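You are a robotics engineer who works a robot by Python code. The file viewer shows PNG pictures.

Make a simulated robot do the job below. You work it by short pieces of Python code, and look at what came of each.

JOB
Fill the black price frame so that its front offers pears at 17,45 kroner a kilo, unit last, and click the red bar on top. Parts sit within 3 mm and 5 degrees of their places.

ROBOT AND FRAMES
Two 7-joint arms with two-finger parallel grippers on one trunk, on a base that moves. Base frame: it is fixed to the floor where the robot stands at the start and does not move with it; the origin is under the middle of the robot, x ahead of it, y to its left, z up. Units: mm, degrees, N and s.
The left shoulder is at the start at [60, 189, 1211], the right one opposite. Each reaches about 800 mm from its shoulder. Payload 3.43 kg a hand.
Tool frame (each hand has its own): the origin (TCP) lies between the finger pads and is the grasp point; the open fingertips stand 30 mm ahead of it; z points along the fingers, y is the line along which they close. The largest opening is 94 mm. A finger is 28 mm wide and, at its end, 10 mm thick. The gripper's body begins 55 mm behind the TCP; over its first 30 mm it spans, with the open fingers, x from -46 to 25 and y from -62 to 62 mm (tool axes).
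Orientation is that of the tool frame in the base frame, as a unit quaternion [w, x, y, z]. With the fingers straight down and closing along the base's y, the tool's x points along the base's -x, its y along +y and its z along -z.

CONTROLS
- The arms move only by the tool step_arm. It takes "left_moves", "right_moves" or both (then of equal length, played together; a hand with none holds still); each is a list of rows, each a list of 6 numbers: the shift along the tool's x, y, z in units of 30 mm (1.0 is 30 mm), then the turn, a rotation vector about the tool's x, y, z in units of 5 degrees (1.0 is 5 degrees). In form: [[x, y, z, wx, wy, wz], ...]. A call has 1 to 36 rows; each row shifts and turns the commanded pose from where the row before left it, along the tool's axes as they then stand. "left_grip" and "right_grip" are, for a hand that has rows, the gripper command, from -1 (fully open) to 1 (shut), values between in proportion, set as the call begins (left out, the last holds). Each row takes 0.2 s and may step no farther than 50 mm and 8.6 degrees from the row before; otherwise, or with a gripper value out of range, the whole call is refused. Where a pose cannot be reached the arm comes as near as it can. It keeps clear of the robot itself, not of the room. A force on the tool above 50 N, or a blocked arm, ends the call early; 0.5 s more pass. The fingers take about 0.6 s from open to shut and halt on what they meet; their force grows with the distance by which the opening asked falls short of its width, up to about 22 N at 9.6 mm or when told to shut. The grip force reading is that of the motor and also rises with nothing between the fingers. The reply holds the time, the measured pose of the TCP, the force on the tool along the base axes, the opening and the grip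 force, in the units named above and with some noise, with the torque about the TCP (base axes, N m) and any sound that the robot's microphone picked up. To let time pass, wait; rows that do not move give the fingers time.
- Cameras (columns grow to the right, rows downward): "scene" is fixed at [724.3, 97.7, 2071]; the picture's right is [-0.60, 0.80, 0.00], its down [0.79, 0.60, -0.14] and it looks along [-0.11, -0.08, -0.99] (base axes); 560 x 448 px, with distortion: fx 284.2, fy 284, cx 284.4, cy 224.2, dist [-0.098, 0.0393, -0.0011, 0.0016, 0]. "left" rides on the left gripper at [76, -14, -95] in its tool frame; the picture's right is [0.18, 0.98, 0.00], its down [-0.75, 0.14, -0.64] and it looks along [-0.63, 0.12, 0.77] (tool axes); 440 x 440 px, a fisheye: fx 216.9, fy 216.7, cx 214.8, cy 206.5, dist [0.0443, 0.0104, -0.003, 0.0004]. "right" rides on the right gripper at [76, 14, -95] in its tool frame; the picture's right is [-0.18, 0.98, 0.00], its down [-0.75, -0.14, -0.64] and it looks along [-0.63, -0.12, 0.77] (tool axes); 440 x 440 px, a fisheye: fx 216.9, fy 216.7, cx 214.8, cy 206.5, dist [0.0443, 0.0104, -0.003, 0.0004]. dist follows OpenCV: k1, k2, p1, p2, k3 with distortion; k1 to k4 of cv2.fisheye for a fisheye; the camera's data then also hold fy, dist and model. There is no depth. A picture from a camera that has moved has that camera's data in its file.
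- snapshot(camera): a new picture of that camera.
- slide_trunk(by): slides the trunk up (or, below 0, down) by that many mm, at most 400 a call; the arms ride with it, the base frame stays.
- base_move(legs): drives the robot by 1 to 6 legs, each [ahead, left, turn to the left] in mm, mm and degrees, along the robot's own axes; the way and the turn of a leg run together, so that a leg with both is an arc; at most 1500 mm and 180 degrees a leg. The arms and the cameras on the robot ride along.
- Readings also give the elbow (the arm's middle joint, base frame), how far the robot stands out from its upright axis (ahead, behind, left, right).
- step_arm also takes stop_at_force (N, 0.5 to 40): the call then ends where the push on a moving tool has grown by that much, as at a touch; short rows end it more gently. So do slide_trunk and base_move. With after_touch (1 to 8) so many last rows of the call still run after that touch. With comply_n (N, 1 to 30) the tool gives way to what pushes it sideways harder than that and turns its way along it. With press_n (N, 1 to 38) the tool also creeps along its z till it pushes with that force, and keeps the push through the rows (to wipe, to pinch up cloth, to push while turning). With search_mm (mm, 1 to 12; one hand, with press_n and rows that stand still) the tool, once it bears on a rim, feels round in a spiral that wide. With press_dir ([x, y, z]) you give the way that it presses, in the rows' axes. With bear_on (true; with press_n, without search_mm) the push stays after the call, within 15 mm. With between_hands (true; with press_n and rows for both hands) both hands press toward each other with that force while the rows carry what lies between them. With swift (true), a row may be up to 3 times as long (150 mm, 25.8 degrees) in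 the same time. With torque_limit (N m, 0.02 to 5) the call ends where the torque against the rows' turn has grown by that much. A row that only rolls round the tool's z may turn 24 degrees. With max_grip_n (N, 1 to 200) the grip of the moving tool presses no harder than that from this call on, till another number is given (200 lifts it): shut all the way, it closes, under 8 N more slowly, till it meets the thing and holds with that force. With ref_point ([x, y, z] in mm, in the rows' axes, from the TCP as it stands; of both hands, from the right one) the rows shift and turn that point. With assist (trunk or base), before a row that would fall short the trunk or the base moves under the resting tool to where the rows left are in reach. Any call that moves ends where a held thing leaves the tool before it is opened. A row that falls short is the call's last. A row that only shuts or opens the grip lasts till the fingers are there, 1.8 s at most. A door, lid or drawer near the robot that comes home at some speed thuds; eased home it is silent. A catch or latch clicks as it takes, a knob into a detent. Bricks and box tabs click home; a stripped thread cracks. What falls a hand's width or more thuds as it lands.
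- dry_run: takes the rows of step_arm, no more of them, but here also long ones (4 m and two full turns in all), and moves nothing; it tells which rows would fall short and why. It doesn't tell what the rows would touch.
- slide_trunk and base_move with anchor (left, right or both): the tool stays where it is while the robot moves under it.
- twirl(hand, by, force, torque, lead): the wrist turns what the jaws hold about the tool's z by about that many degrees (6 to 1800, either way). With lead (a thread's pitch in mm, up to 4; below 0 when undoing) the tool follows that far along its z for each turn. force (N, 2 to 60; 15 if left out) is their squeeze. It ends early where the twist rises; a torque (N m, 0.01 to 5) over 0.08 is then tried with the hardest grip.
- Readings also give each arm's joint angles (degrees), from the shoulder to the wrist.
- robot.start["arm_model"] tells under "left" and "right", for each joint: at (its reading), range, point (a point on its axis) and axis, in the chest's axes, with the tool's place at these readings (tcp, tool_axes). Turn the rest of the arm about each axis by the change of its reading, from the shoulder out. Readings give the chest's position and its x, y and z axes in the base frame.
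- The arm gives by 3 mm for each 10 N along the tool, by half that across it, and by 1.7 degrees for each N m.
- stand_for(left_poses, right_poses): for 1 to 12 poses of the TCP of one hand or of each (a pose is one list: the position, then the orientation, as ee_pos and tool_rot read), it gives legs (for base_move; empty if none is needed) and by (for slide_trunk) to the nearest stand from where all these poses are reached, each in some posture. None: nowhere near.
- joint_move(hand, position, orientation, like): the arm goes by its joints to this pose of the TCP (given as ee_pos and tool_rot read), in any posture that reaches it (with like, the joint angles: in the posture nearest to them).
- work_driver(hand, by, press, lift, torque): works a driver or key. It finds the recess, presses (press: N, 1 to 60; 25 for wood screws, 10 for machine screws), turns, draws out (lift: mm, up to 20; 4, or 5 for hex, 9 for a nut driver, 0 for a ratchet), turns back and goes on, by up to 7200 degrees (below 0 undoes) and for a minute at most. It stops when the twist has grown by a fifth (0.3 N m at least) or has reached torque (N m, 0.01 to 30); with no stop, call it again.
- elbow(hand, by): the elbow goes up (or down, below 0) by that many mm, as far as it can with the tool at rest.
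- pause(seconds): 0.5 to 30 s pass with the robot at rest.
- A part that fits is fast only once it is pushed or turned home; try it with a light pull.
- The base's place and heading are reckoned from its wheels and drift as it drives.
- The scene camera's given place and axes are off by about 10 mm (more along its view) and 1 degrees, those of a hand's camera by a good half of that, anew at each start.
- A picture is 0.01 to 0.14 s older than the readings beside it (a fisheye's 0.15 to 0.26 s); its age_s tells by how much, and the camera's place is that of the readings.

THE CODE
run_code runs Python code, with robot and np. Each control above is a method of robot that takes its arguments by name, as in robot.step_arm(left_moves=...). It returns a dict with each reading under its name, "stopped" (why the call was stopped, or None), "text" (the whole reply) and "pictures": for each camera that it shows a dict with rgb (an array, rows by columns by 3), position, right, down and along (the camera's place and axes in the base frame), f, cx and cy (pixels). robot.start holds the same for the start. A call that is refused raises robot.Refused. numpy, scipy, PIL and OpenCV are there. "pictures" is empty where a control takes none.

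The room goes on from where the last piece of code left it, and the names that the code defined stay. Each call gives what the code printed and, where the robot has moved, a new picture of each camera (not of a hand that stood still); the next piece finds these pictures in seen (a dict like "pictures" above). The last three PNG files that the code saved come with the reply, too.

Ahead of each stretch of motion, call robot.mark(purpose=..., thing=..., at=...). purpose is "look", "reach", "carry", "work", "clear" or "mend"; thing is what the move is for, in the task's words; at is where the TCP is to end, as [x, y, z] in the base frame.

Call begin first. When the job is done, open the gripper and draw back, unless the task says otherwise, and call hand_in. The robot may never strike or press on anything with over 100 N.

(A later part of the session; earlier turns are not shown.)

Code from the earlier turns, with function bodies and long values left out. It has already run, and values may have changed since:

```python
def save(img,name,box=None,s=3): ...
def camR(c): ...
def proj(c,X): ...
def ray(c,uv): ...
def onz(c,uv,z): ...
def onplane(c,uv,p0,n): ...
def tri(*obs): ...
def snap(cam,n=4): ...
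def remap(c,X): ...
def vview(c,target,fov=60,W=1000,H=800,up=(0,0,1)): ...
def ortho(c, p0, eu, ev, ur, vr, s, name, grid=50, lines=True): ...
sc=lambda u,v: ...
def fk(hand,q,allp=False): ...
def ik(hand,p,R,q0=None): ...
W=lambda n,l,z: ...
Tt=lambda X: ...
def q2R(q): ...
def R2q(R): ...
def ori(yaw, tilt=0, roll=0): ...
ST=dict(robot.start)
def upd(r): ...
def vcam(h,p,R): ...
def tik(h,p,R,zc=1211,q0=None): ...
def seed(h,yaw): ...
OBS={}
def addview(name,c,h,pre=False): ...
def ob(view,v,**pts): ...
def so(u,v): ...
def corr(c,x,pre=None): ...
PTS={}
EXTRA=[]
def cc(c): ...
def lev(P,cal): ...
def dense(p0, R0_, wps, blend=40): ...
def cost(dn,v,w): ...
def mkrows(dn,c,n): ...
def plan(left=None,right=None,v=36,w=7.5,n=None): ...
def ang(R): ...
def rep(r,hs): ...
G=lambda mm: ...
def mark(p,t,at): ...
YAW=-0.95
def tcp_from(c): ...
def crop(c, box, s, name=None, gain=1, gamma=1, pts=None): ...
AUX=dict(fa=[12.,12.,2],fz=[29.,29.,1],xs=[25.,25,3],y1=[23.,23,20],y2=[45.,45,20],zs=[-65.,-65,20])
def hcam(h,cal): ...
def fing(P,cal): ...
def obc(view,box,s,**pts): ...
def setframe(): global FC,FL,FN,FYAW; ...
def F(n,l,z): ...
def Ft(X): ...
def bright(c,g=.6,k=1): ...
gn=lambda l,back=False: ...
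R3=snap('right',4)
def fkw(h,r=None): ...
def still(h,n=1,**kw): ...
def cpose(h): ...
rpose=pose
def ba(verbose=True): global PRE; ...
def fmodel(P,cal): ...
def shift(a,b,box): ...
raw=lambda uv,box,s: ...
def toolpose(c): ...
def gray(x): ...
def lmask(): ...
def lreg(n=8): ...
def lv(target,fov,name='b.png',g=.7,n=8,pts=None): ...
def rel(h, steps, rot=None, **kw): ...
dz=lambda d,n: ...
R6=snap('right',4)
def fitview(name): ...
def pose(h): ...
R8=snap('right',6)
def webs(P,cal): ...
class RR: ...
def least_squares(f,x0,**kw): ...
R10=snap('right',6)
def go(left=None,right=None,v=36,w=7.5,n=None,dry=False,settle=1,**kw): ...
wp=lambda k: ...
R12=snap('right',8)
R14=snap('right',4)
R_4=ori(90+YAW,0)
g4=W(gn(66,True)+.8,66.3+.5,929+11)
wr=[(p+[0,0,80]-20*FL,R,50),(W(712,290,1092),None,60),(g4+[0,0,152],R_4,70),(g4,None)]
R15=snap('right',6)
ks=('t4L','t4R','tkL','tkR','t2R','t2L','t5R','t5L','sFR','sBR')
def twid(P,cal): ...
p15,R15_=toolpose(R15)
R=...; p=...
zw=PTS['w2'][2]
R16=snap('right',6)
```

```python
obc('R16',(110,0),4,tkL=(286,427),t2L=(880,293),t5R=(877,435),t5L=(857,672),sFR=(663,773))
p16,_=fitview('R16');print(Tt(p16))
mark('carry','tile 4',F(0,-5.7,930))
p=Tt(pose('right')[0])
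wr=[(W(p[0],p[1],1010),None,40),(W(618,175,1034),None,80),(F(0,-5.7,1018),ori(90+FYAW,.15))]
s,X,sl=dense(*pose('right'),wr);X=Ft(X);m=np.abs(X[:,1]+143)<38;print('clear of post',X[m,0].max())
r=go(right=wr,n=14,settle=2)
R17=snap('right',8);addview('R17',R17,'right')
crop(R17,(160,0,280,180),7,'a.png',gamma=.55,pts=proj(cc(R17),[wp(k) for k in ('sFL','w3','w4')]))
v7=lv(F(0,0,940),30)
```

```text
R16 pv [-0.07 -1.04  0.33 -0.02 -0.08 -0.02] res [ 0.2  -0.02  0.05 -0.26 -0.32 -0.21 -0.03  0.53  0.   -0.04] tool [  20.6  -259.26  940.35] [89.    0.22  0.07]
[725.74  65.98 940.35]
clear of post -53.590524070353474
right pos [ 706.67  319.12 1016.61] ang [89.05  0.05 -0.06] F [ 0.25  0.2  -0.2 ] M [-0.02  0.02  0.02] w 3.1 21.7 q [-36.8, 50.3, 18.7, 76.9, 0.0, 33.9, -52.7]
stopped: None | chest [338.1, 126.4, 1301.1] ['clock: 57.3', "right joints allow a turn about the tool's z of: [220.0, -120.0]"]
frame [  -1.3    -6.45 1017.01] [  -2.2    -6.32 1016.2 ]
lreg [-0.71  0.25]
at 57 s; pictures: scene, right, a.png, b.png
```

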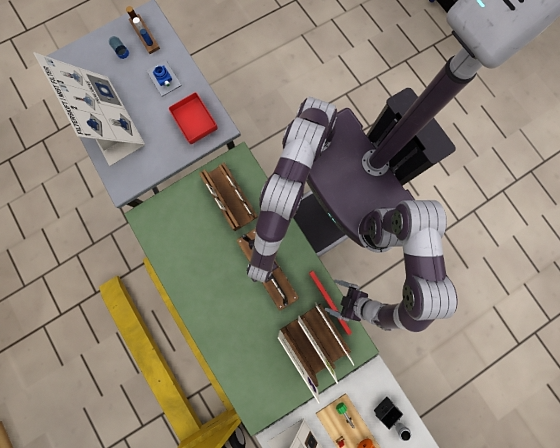

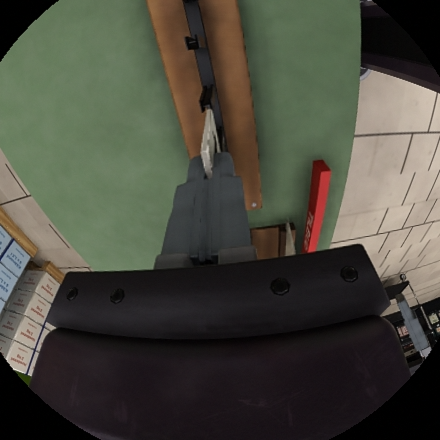

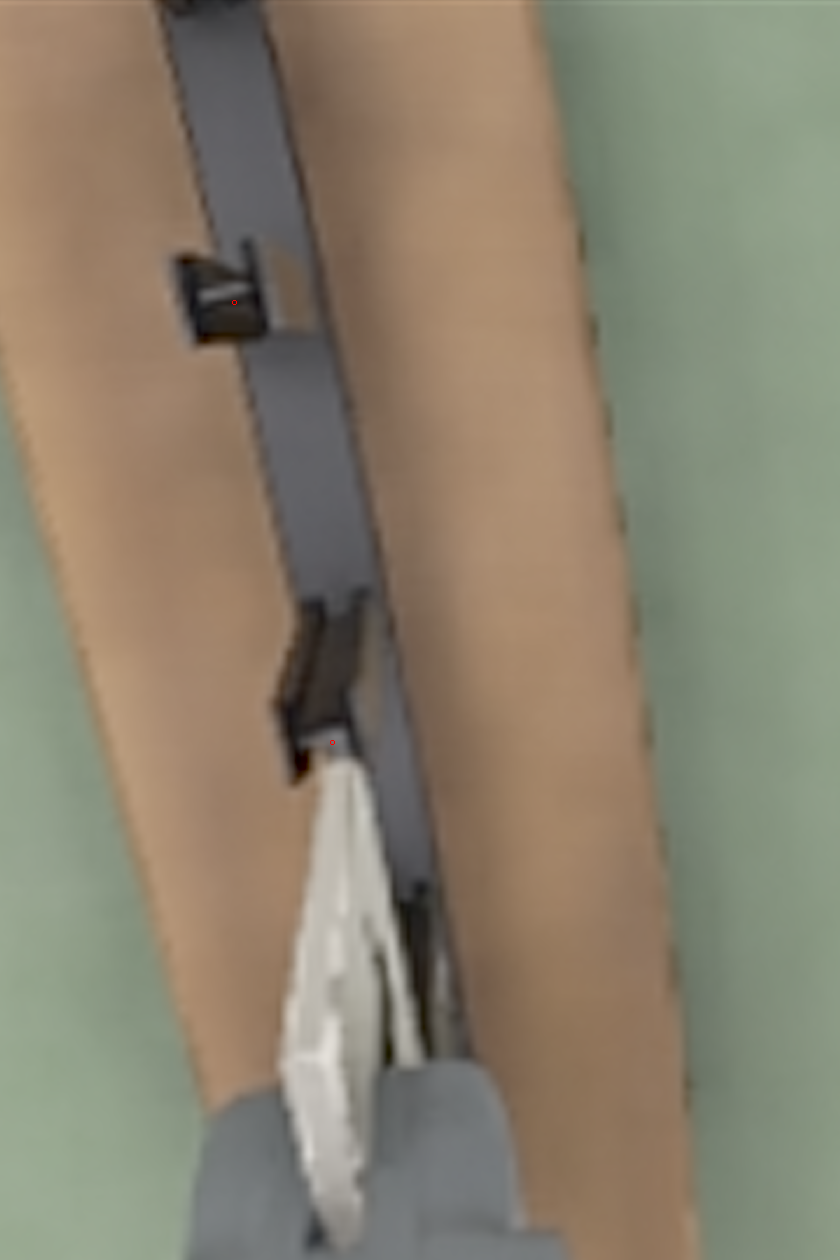

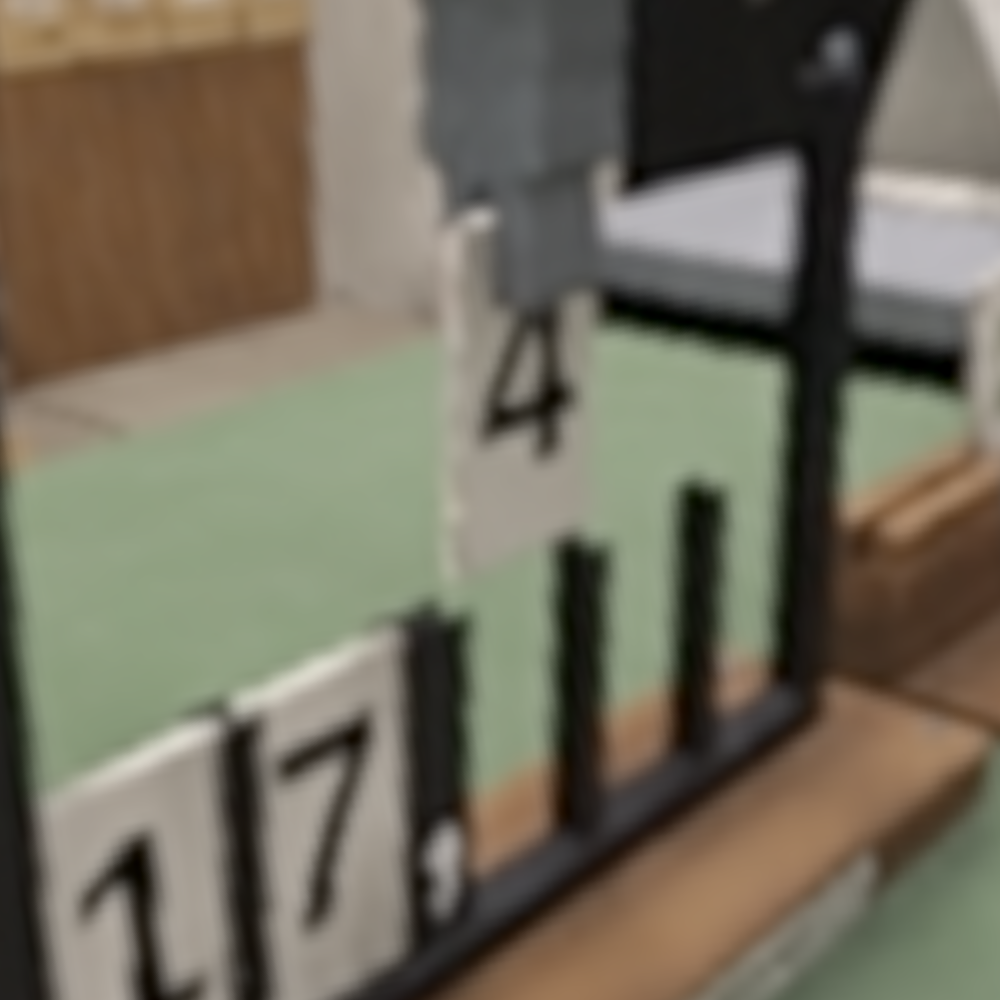

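```python
obc('R17',(160,0),7,w3=(323,738),w4=(223,293));OBS[('R17','sFL')]=None
def blob(c,uv,r=4):
    x,y=np.round(uv).astype(int);a=np.asarray(c['rgb'],float)[y-r:y+r+1,x-r:x+r+1,2];a=np.clip(a-(np.median(a)*.6+a.max()*.4),0,None)
    Y,X=np.mgrid[-r:r+1,-r:r+1];return np.array([x+(a*X).sum()/a.sum(),y+(a*Y).sum()/a.sum()])
OBS[('R17','sFL')]=blob(R17,proj(cc(R17),PTS['sFL']));print(OBS[('R17','sFL')])
ba(['w','d']);p,R=toolpose(R17);print(Ft(p),ang(R));c=cc(R17)
p6=toolpose(R6)[0];print('R6',Ft(p6),Ft(onz(cc(R6),(208.5,107.8),PTS['w2'][2])))
h=p[2]-p6[2];print('h',h,'corner',Ft(onz(c,(209.3,108.1),PTS['w2'][2]+h)))
ortho(bright(cc(R17),.55),F(0,0,PTS['w2'][2]),-FL,FN,(10,100),(-12,12),14,'a.png',2,False);
```

```text
[253.69 204.45]
res L1 d3 [-1.08 -0.5 ]
res L1 d4 [-1.26 -0.1 ]
res L1 d1 [ 0.82 -0.22]
res R0 t7R [ 0.85 -0.14]
res R1 t5R [ 0.22 -0.83]
res R1 t2R [ 0.44 -0.94]
lev rms 0.39 max 0.80; fing rms 1.15 max 4.52; fmodel rms 0.23 max 0.74; webs rms 0.24 max 0.50; twid rms 0.18 max 0.29; {'fa': 13.5, 'fz': 26.45, 'xs': 23.87, 'y1': 21.28, 'y2': 38.83, 'zs': -65.23, 'dw': -0.55, 'tw': 49.35}
L [ 8.68  2.76  1.17  0.75 -0.2  -0.68] [0.16 0.61 0.67 0.1  0.08 0.07]
R [ 1.5  -0.01  8.08 -0.76 -0.33 -0.24] [0.19 0.61 0.66 0.09 0.07 0.06]
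frame [708.55 325.34   0.  ] -0.7538368281010273
d1 [709.78 410.69 920.87] [  0.11  85.36 920.87] [0.4  0.48 0.92]
d2 [708.89 352.07 921.06] [ -0.01  26.73 921.06] [0.36 0.38 0.92]
d3 [708.11 293.41 921.04] [ -0.02 -31.93 921.04] [0.34 0.39 0.93]
d4 [707.44 240.   920.89] [  0.01 -85.35 920.89] [0.36 0.45 0.93]
w1 [709.83 410.73 921.42] [  0.15  85.4  921.42] [0.4  0.48 0.94]
w2 [708.88 352.09 921.62] [ -0.03  26.75 921.62] [0.35 0.37 0.98]
w3 [708.09 293.38 921.59] [ -0.04 -31.96 921.59] [0.34 0.38 0.99]
[  -2.2    -5.39 1016.46] [89.04  0.   -0.  ]
R6 [  -0.23   57.85 1010.73] [  0.24  32.09 921.62]
h 5.730075159243029 corner [ -2.63 -30.61 927.35]
at 57 s; pictures: a.png
```

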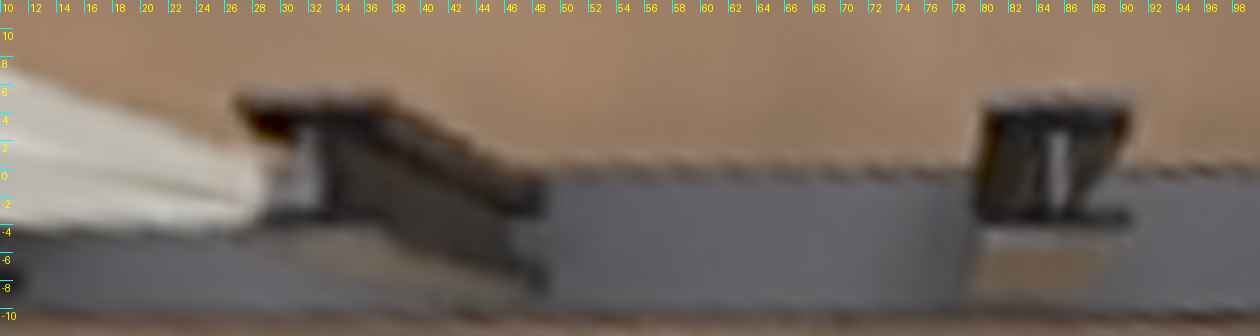

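```python
r=rel('right',[(1.7,.9,-1.2),(.8,.4,-1.3)]+dz(1.3,6)+dz(3,1)+dz(4.5,15)+dz(2.5,1)+dz(1.5,6),stop_at_force=7)
R18=snap('right',4);addview('R18',R18,'right')
crop(R18,(150,0,280,190),6,'a.png',gamma=.55)
v7=lv(F(0,0,925),42)
```

```text
right pos [ 711.25  321.43 1011.15] ang [89.05  0.12 -0.07] F [-1.04 -0.06  0.7 ] M [ 0.04 -0.01 -0.02] w 3.1 22.1 q [-36.8, 52.1, 18.3, 75.1, 0.0, 34.4, -52.8]
stopped: stopped in row 9 (right hand): the force on the tool changed by as much as was asked; the commanded pose now lies on the row's line, as far along as the tool got | chest [338.1, 126.5, 1301.0] ['clock: 59.6', "right joints allow a turn about the tool's z of: [220.0, -120.0]", "stopped in row 9 (right hand): the force on the tool changed by as much as was asked; the commanded pose now lies on the row's line, as far along as the tool got"]
frame [   2.75   -3.87 1011.15] [   3.21   -4.22 1011.  ]
lreg [-0.81  0.31]
at 60 s; pictures: scene, right, a.png, b.png
```

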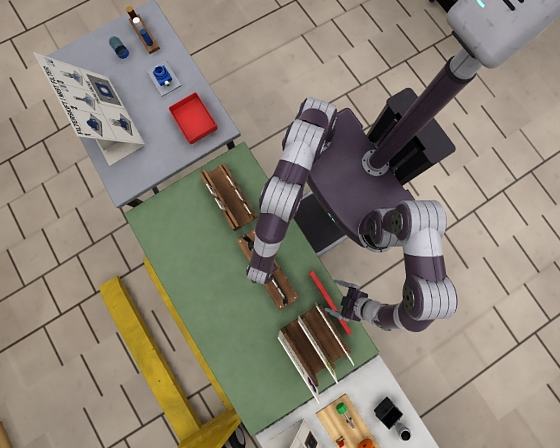

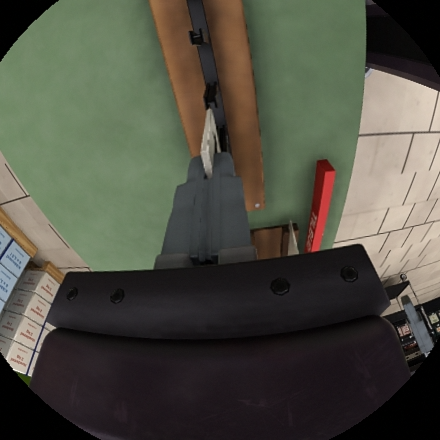

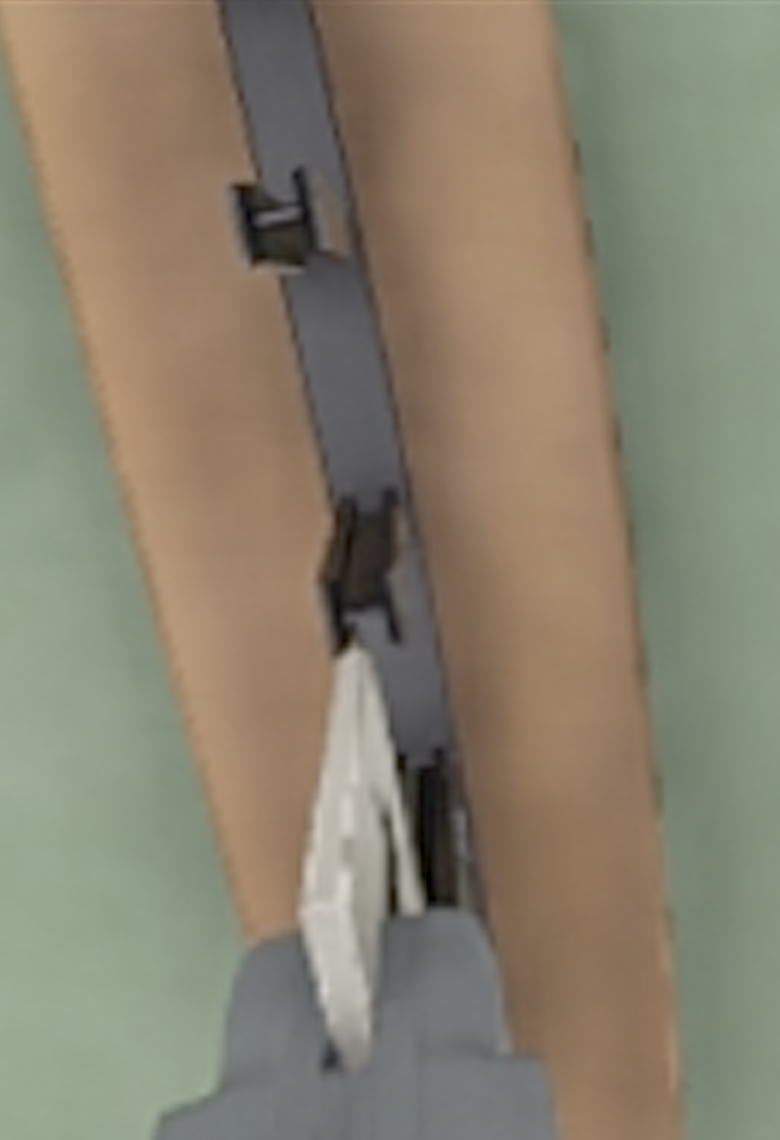

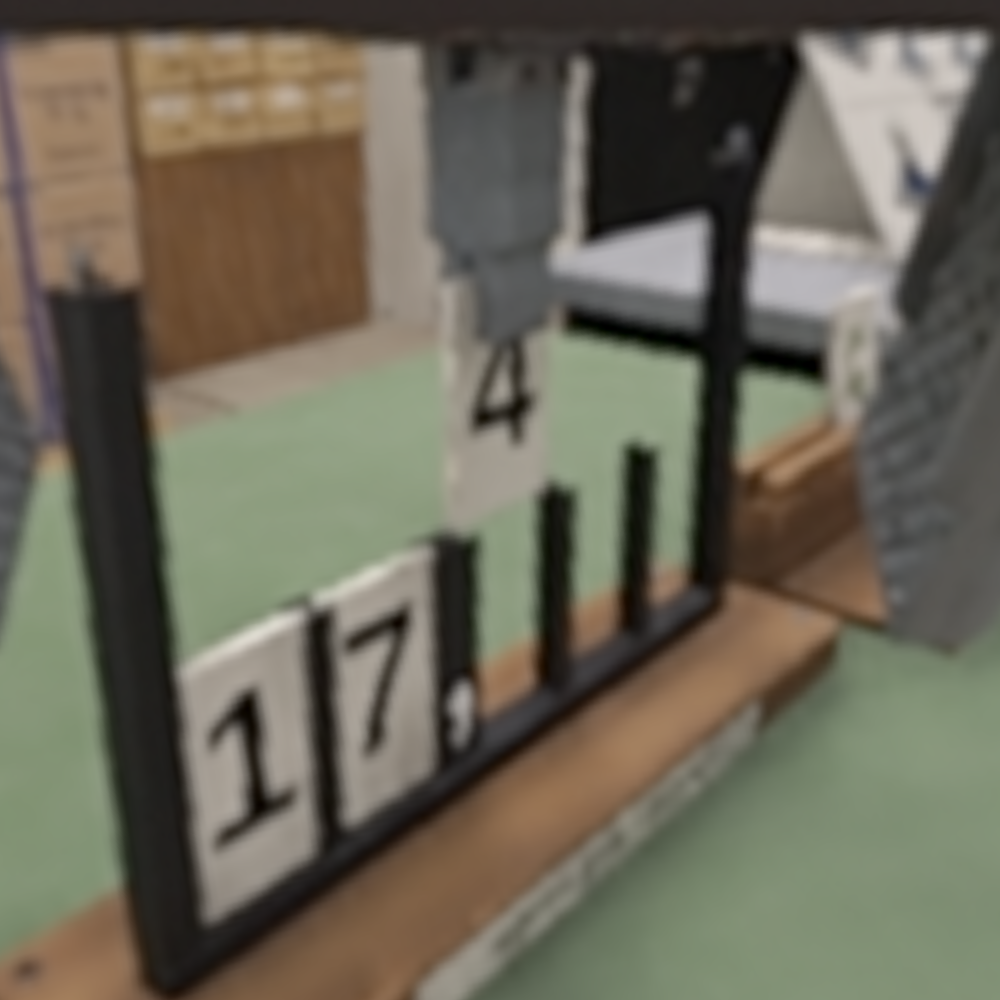

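```python
obc('R18',(150,0),6,w4=(279,215));OBS[('R18','sFL')]=blob(R18,proj(cc(R18),PTS['sFL']))
p,R=fitview('R18');print(Ft(onz(cc(R18),(209.3,108.1),PTS['w2'][2])))
ortho(bright(cc(R18),.55),F(0,0,PTS['w2'][2]),-FL,FN,(10,100),(-12,12),14,'a.png',2,False);
```

```text
R18 pv [ 0.16 -0.13 -0.03  0.02  0.02 -0.  ] res [ 0.02 -0.02] tool [   2.07   -3.63 1011.22] [88.98  0.13 -0.06]
[  1.72 -28.56 921.62]
at 60 s; pictures: a.png
```

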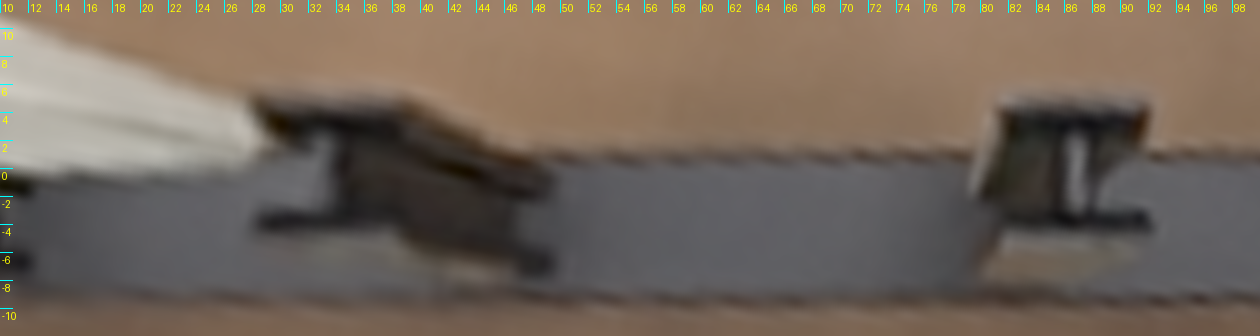

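```python
r=rel('right',[(-1.9,-1.9,.5),(0,0,-.3)]+dz(1.3,4)+dz(3,1)+dz(4.5,15)+dz(2.5,1)+dz(1.5,6),stop_at_force=7)
R19=snap('right',4);addview('R19',R19,'right')
crop(R19,(150,0,280,190),6,'a.png',gamma=.55)
v7=lv(F(0,0,925),42)
```

```text
right pos [709.01 318.9  930.06] ang [89.08  0.01 -0.  ] F [-1.08  0.03 -0.3 ] M [0.04 0.07 0.03] w 3.1 22.4 q [-36.6, 63.7, 19.6, 67.7, 0.1, 28.9, -53.0]
stopped: stopped in row 28 (right hand): the force on the tool changed by as much as was asked; the commanded pose now lies on the row's line, as far along as the tool got | chest [337.9, 126.6, 1301.0] ['clock: 65.7', "right joints allow a turn about the tool's z of: [220.0, -120.0]", "stopped in row 28 (right hand): the force on the tool changed by as much as was asked; the commanded pose now lies on the row's line, as far along as the tool got"]
frame [  0.54  -6.43 930.06] [  0.92  -6.37 930.8 ]
lreg [-0.86  0.26]
at 66 s; pictures: scene, right, a.png, b.png
```

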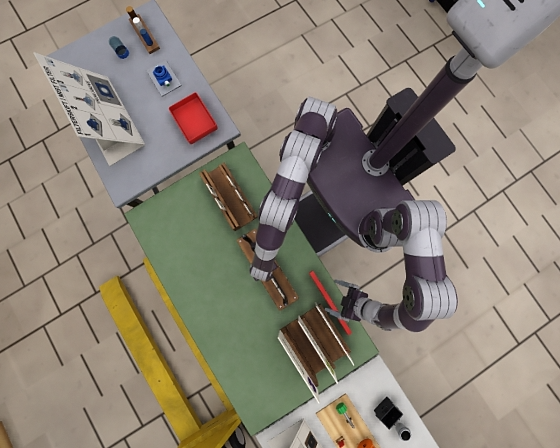

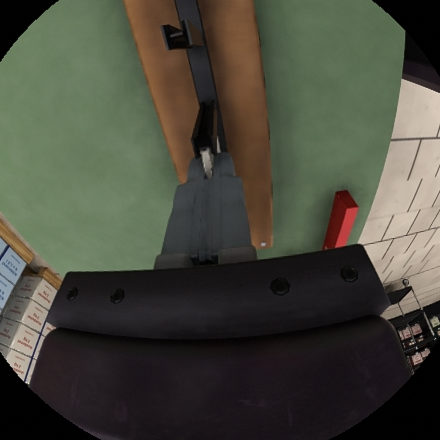

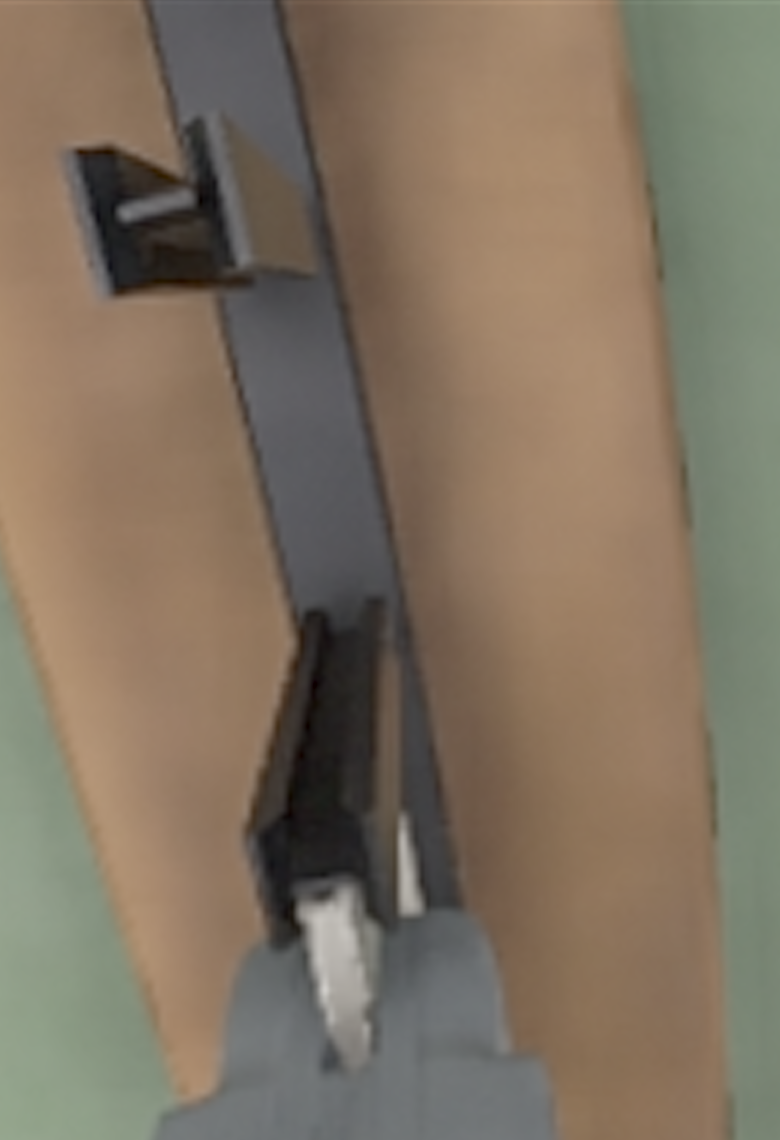

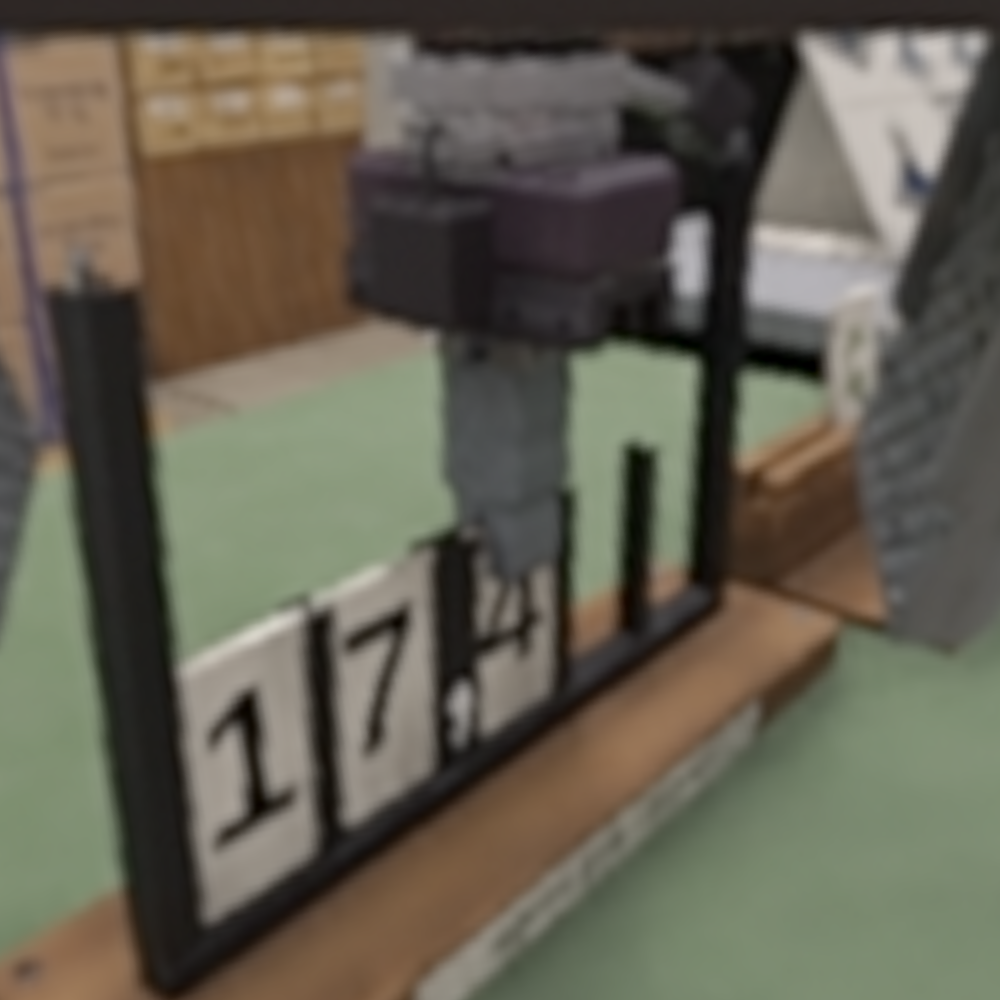

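```python
obc('R19',(150,0),6,w4=(156,205),w3=(326,884));OBS[('R19','sFL')]=blob(R19,proj(cc(R19),PTS['sFL']))
mark('clear','tile 4',F(0,-6,1000))
still('right',1,right_grip=G(34))
R_5=ori(-90+YAW,0);g5=W(634.9,67.4,899.5)
mark('reach','tile 5',g5)
p,R=pose('right')
wr=[(p+[0,0,45],ori(89),0),(p+[0,0,100],None,50),(W(635,215,1035),ori(0),70),(g5+[0,0,125],None,50),(g5+[0,0,70],R_5,0),(g5,None)]
a=plan(right=wr,w=8.3)['right_moves'];print(len(a),np.linalg.norm(np.array(a)[:,3:],axis=1).max()*5)
s,X,sl=dense(*pose('right'),wr)
for i in range(0,800,50):print(Tt(X[i]),ang(sl(s[i]).as_matrix()))
```

```text
right pos [709.63 320.14 930.64] ang [89.11  0.03 -0.02] F [ 0.32 -0.31  0.3 ] M [-0.03 -0.    0.  ] w 34.0 0.1 q [-36.7, 63.9, 19.3, 67.4, 0.1, 29.2, -52.9]
stopped: None | chest [338.5, 126.5, 1301.1] ['clock: 66.2', "right joints allow a turn about the tool's z of: [220.0, -120.0]"]
28 7.983539522150082
[709.63 320.14 930.64] [89.11  0.03 -0.02]
[709.63 320.14 962.05] [89.03  0.01 -0.01]
[709.63 320.14 993.47] [80.38 -0.    0.  ]
[ 707.14  316.64 1020.73] [65.18 -0.    0.  ]
[ 694.77  299.21 1031.48] [49.99 -0.    0.  ]
[ 676.62  273.63 1032.57] [34.8 -0.   0. ]
[ 659.73  247.62 1033.4 ] [19.6 -0.   0. ]
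[ 647.14  220.26 1033.45] [ 4.41 -0.    0.  ]
[ 638.97  191.5  1032.69] [-9.99 -0.    0.  ]
[ 635.22  161.34 1031.14] [-24.07  -0.     0.  ]
[ 634.94  130.09 1028.96] [-38.14  -0.     0.  ]
[ 634.92   98.76 1026.73] [-52.22  -0.     0.  ]
[ 634.9    74.27 1018.13] [-66.29  -0.     0.  ]
[634.9   67.4  993.11] [-80.37  -0.     0.  ]
[634.9  67.4 961.7] [-90.95  -0.     0.  ]
[634.9   67.4  930.28] [-90.95  -0.     0.  ]
at 66 s; pictures: scene, right
```

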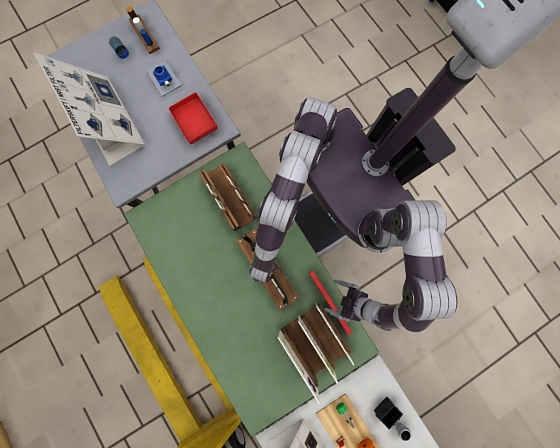

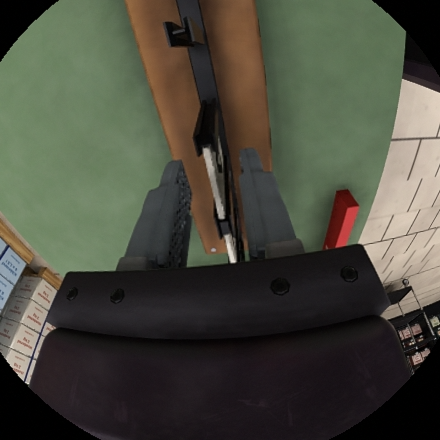

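```python
r=go(right=wr,w=8.3,n=29,settle=2)
R20=snap('right',6);addview('R20',R20,'right');print(Tt(pose('right')[0]))
ks=('tkL','tkR','t2R','t2L','t5R','t5L','sFR','sBR','t3L','t3R')
crop(R20,(130,0,420,280),4,'b.png',gamma=.7,pts=proj(cc(R20),[PTS[k] for k in ks]));print({k:((proj(cc(R20),PTS[k])-(130,0))*4).round() for k in ks})
```

```text
right pos [636.23  68.14 896.46] ang [-90.9    0.12   0.24] F [-0.26  0.44  0.2 ] M [-0.01 -0.    0.  ] w 34.0 0.0 q [-5.2, 49.1, 39.6, 93.4, 2.8, -2.4, 92.7]
stopped: None | chest [337.6, 123.8, 1300.3] ['clock: 72.5', "right joints allow a turn about the tool's z of: [240.0, -360.0]"]
frame [ -69.74 -257.77  896.82] [ -68.12 -258.49  896.1 ]
[636.23  68.14 896.46]
{'tkL': array([ 993., 1097.]), 'tkR': array([ 900., 1224.]), 't2R': array([ 442., 1120.]), 't2L': array([417., 982.]), 't5R': array([399., 889.]), 't5L': array([339., 608.]), 'sFR': array([437.,  51.]), 'sBR': array([853.,  38.]), 't3L': array([ 862., 1266.]), 't3R': array([ 808., 1328.])}
at 73 s; pictures: scene, right, b.png
```

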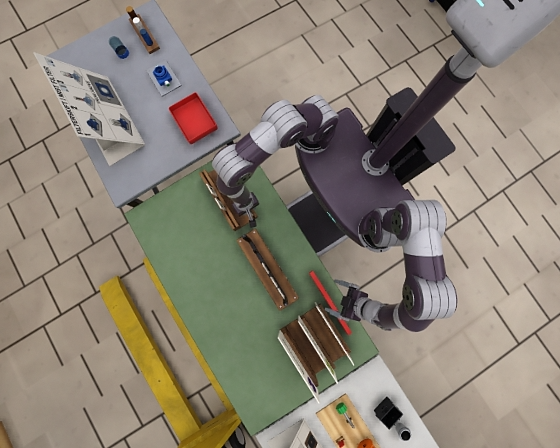

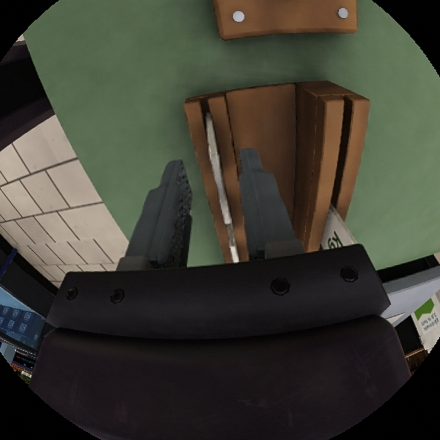

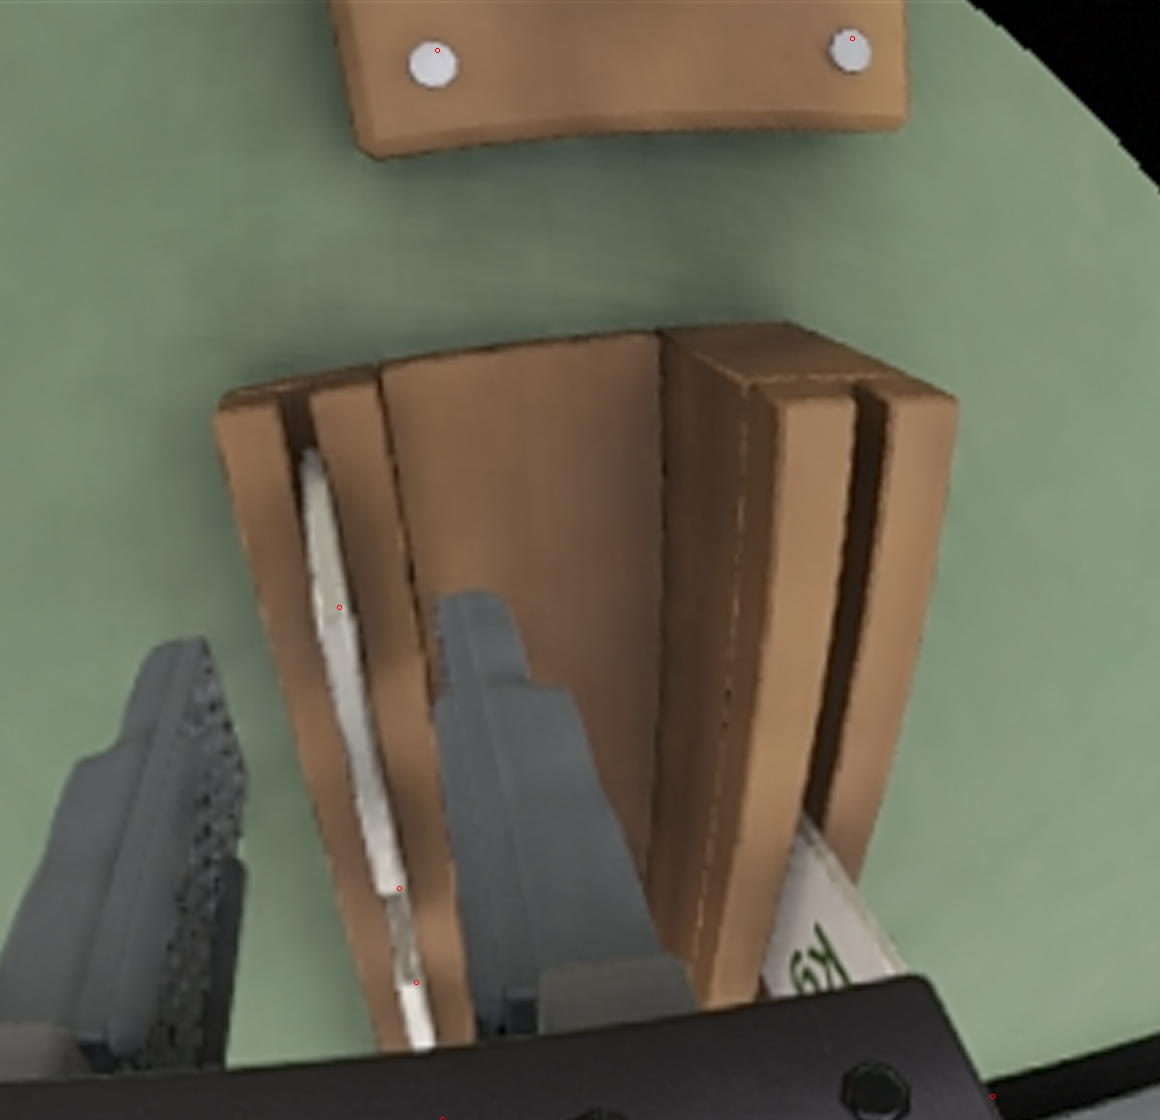

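```python
obc('R20',(130,0),4,sFR=(433,64),sBR=(851,51),t5L=(336,615),t5R=(390,893),t2L=(409,985))
ba(['w','t5','tk']);p20,_=toolpose(R20);print(Tt(p20))
print('groove',[Tt(onz(cc(R20),raw(u,(130,0),4),PTS['gB'][2])) for u in ((872,400),(815,800))],[Tt(onz(cc(R20),raw(u,(130,0),4),PTS['gF'][2])) for u in ((295,402),)])
r=still('right',2,right_grip=1)
R21=snap('right',4);addview('R21',R21,'right')
if 2<ST['right_width']<5 and np.linalg.norm(ST['right_ft_force'])<4:
    mark('carry','tile 5',F(0,-58.7,927))
    p=Tt(pose('right')[0]);zc=1011+(p[2]-899.2);off=Tt(p20)[1]-Tt((PTS['t5L']+PTS['t5R'])/2)[1];print(zc,off)
    def carry(h,wr,n,tail=(4,2.5,1.5,0),**kw):
        rows=plan(**{h:wr},n=n)[h+'_moves'];Re=[w[1] for w in wr if w[1] is not None][-1]
        rows+=[[float(a) for a in np.r_[Re.T@[0,0,-t]/30,0,0,0]] for t in tail]
        d=robot.dry_run(**{h+'_moves':rows})
        if 'every row is in reach' not in d['text']: print(d['text']);return
        r=upd(robot.step_arm(**{h+'_moves':rows},**kw));rep(r,[h]);print('frame',Ft(cpose(h)[0]),Ft(rpose(h)[0]));return r
    wr=[(W(p[0],p[1],1030),None,55),(W(640,215,1036),None,45),(F(0,-58.7+off,zc+14),ori(-90+FYAW,.1))]
    s,X,sl=dense(*pose('right'),wr);X=Ft(X);m=np.abs(X[:,1]+143)<40;print('clear of post',X[m,0].max())
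    carry('right',wr,14)
    R22=snap('right',8);addview('R22',R22,'right')
    crop(R22,(160,0,280,180),7,'a.png',gamma=.55,pts=proj(cc(R22),[wp(k) for k in ('sBR','w3','w2')]))
    v7=lv(F(0,-50,940),30)
```

```text
res L1 d3 [-1.09 -0.53]
res L1 d4 [-1.36 -0.09]
res L1 d1 [ 0.88 -0.2 ]
res R0 t7R [ 0.86 -0.14]
res R1 t5R [ 0.23 -1.01]
res R1 t2R [ 0.47 -1.  ]
lev rms 0.41 max 1.05; fing rms 1.16 max 4.63; fmodel rms 0.29 max 0.66; webs rms 0.28 max 0.55; twid rms 0.19 max 0.30; {'fa': 13.52, 'fz': 26.09, 'xs': 23.77, 'y1': 21.32, 'y2': 38.92, 'zs': -65.62, 'dw': -0.51, 'tw': 49.34}
L [ 8.66  3.06  0.81  0.76 -0.2  -0.68] [0.16 0.61 0.67 0.1  0.08 0.07]
R [ 1.51  0.32  7.71 -0.7  -0.32 -0.27] [0.19 0.61 0.66 0.08 0.06 0.06]
frame [708.5  324.87   0.  ] -0.759703960256159
t5L [641.07  91.89 888.65] [ -64.34 -233.86  888.65] [0.36 0.41 0.9 ]
t5R [640.23  42.56 888.87] [ -64.52 -283.19  888.87] [0.38 0.4  0.9 ]
tkL [730.3   16.98 930.54] [  25.88 -307.58  930.54] [0.44 0.42 0.94]
tkR [729.67 -32.35 930.7 ] [  25.91 -356.91  930.7 ] [0.52 0.45 0.92]
w1 [709.76 410.53 921.6 ] [  0.13  85.67 921.6 ] [0.37 0.45 0.93]
w2 [708.81 351.77 921.79] [ -0.04  26.9  921.79] [0.33 0.34 0.97]
w3 [707.97 292.88 921.65] [ -0.1  -32.   921.65] [0.31 0.33 0.97]
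w4 [707.43 239.26 921.63] [  0.07 -85.62 921.63] [0.31 0.38 0.99]
[636.29  69.44 896.95]
groove [array([725.02, 104.17, 864.33]), array([724.15,  25.73, 864.33])] [array([635.54, 104.62, 821.09])]
right pos [636.66  68.57 896.82] ang [-90.86   0.13   0.02] F [-1.36 -0.07 -0.1 ] M [0.05 0.05 0.01] w 3.1 22.0 q [-5.2, 49.1, 39.5, 93.5, 2.9, -2.2, 92.6]
stopped: None | chest [337.5, 123.8, 1300.3] ['clock: 73.3', "right joints allow a turn about the tool's z of: [240.0, -360.0]"]
1008.6160049989979 2.2176613545554744
clear of post -51.637083034982666
right pos [ 706.41  265.8  1017.73] ang [-90.7    0.19   0.3 ] F [-0.29  0.21  0.6 ] M [0.01 0.03 0.01] w 3.1 22.6 q [-31.4, 40.8, 31.2, 77.3, -0.4, 30.5, 122.0]
stopped: None | chest [338.6, 124.5, 1299.4] ['clock: 77.0', "right joints allow a turn about the tool's z of: [50.0, -290.0]"]
frame [  -1.82  -58.81 1017.67] [  -0.78  -59.39 1017.8 ]
lreg [-0.69  0.17]
at 77 s; pictures: scene, right, a.png, b.png
```

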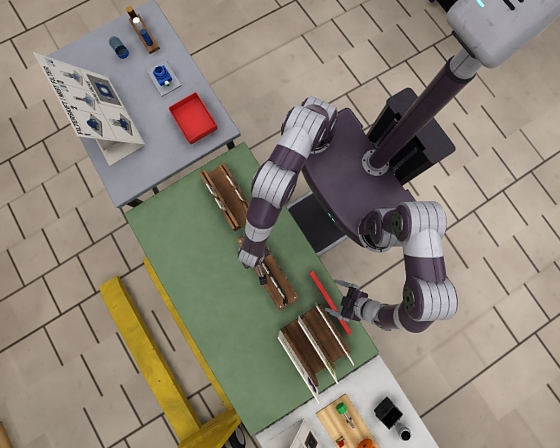

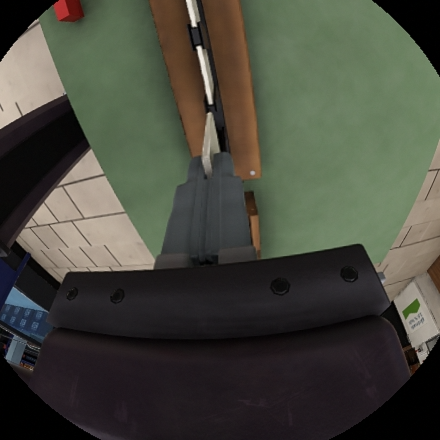

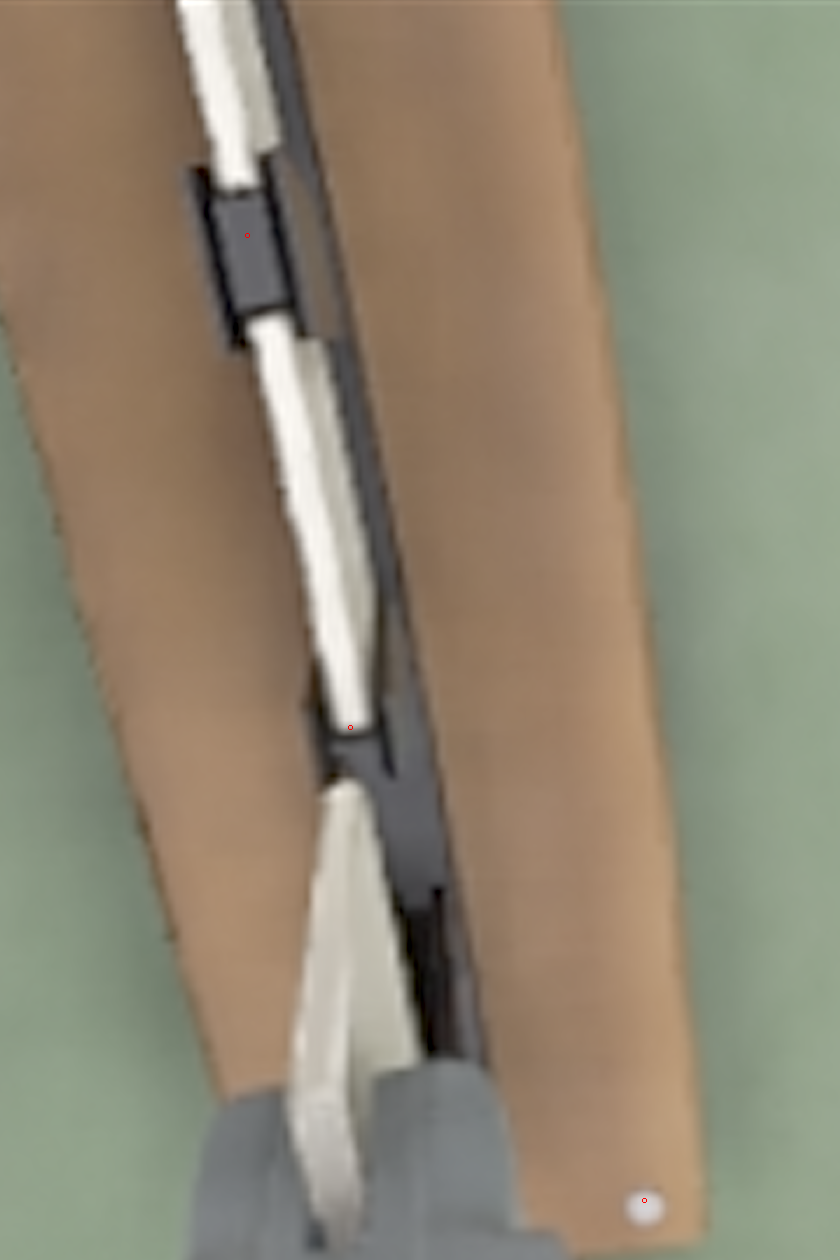

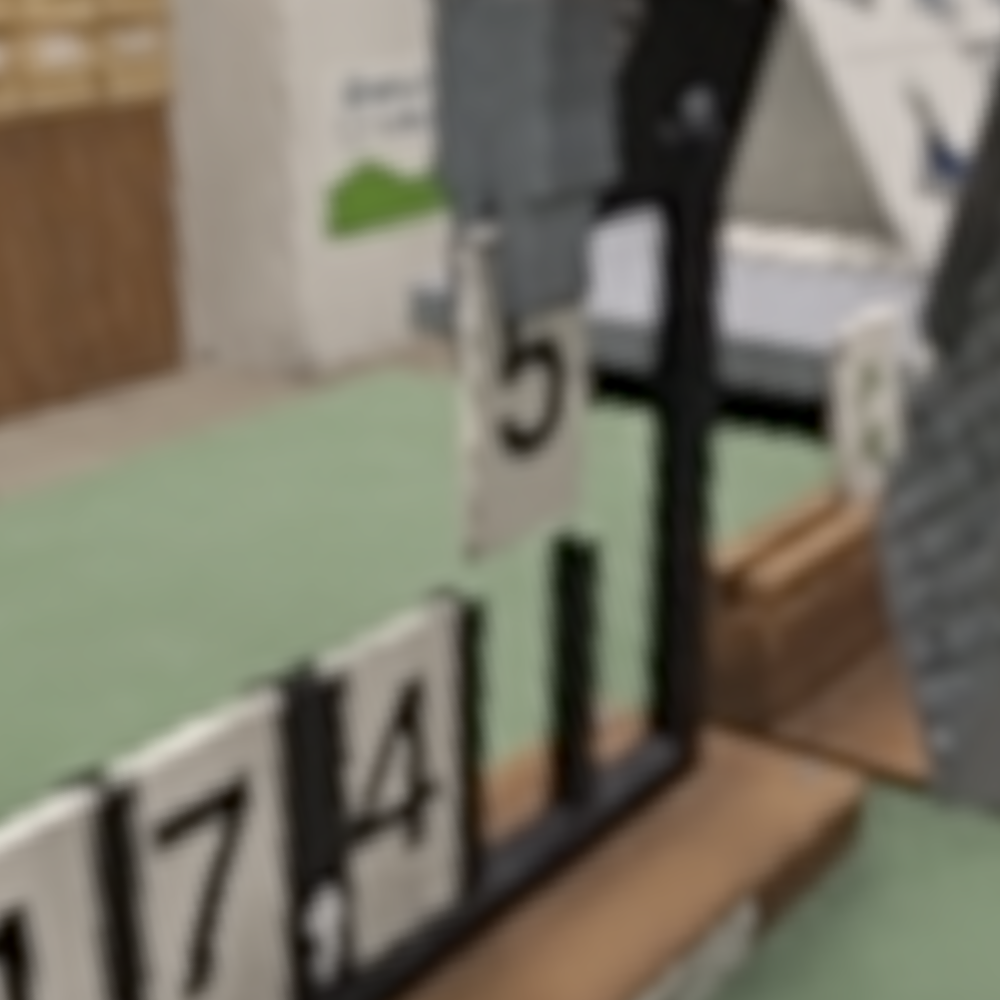

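```python
obc('R22',(160,0),7,w2=(251,253),w3=(355,747),sBR=(644,1208))
p,R=fitview('R22');h=pose('right')[0][2]-zc;cor5=raw((345,778),(160,0),7)
X=Ft(onz(cc(R22),cor5,PTS['w2'][2]+h));print(h,X,Ft(onz(cc(R22),raw((312,1095),(160,0),7),PTS['w2'][2]+h+80)))
dn,dl=-X[0],-34.2-X[1];print(dn,dl)
if abs(dn)<4 and abs(dl)<4:
    r=rel('right',[(dn*.6,dl*.6,-2.5),(dn*.3,dl*.3,-2),(0,0,-1),(0,0,0)],stop_at_force=4)
    R23=snap('right',8);addview('R23',R23,'right')
    crop(R23,(160,0,280,180),7,'a.png',gamma=.55)
```

```text
R22 pv [-0.5  -1.7  -1.11  0.02  0.03  0.02] res [ 0.    0.12 -0.1  -0.4   0.12  0.26] tool [  -1.88  -56.71 1017.38] [-90.71   0.17   0.35]
9.118239993868997 [ -1.33 -33.51 930.91] [  -1.89  -33.85 1010.91]
1.3323718471853798 -0.6875413356678735
right pos [ 707.17  266.28 1010.29] ang [-90.78   0.22   0.22] F [ 0.38  0.99 -0.4 ] M [-0.02  0.02  0.  ] w 3.1 21.9 q [-31.3, 42.0, 31.2, 76.4, -0.4, 30.1, 122.0]
stopped: None | chest [338.5, 124.4, 1299.4] ['clock: 78.0', "right joints allow a turn about the tool's z of: [50.0, -290.0]"]
frame [  -0.55  -58.6  1010.29] [  -0.47  -58.53 1009.6 ]
at 78 s; pictures: scene, right, a.png
```

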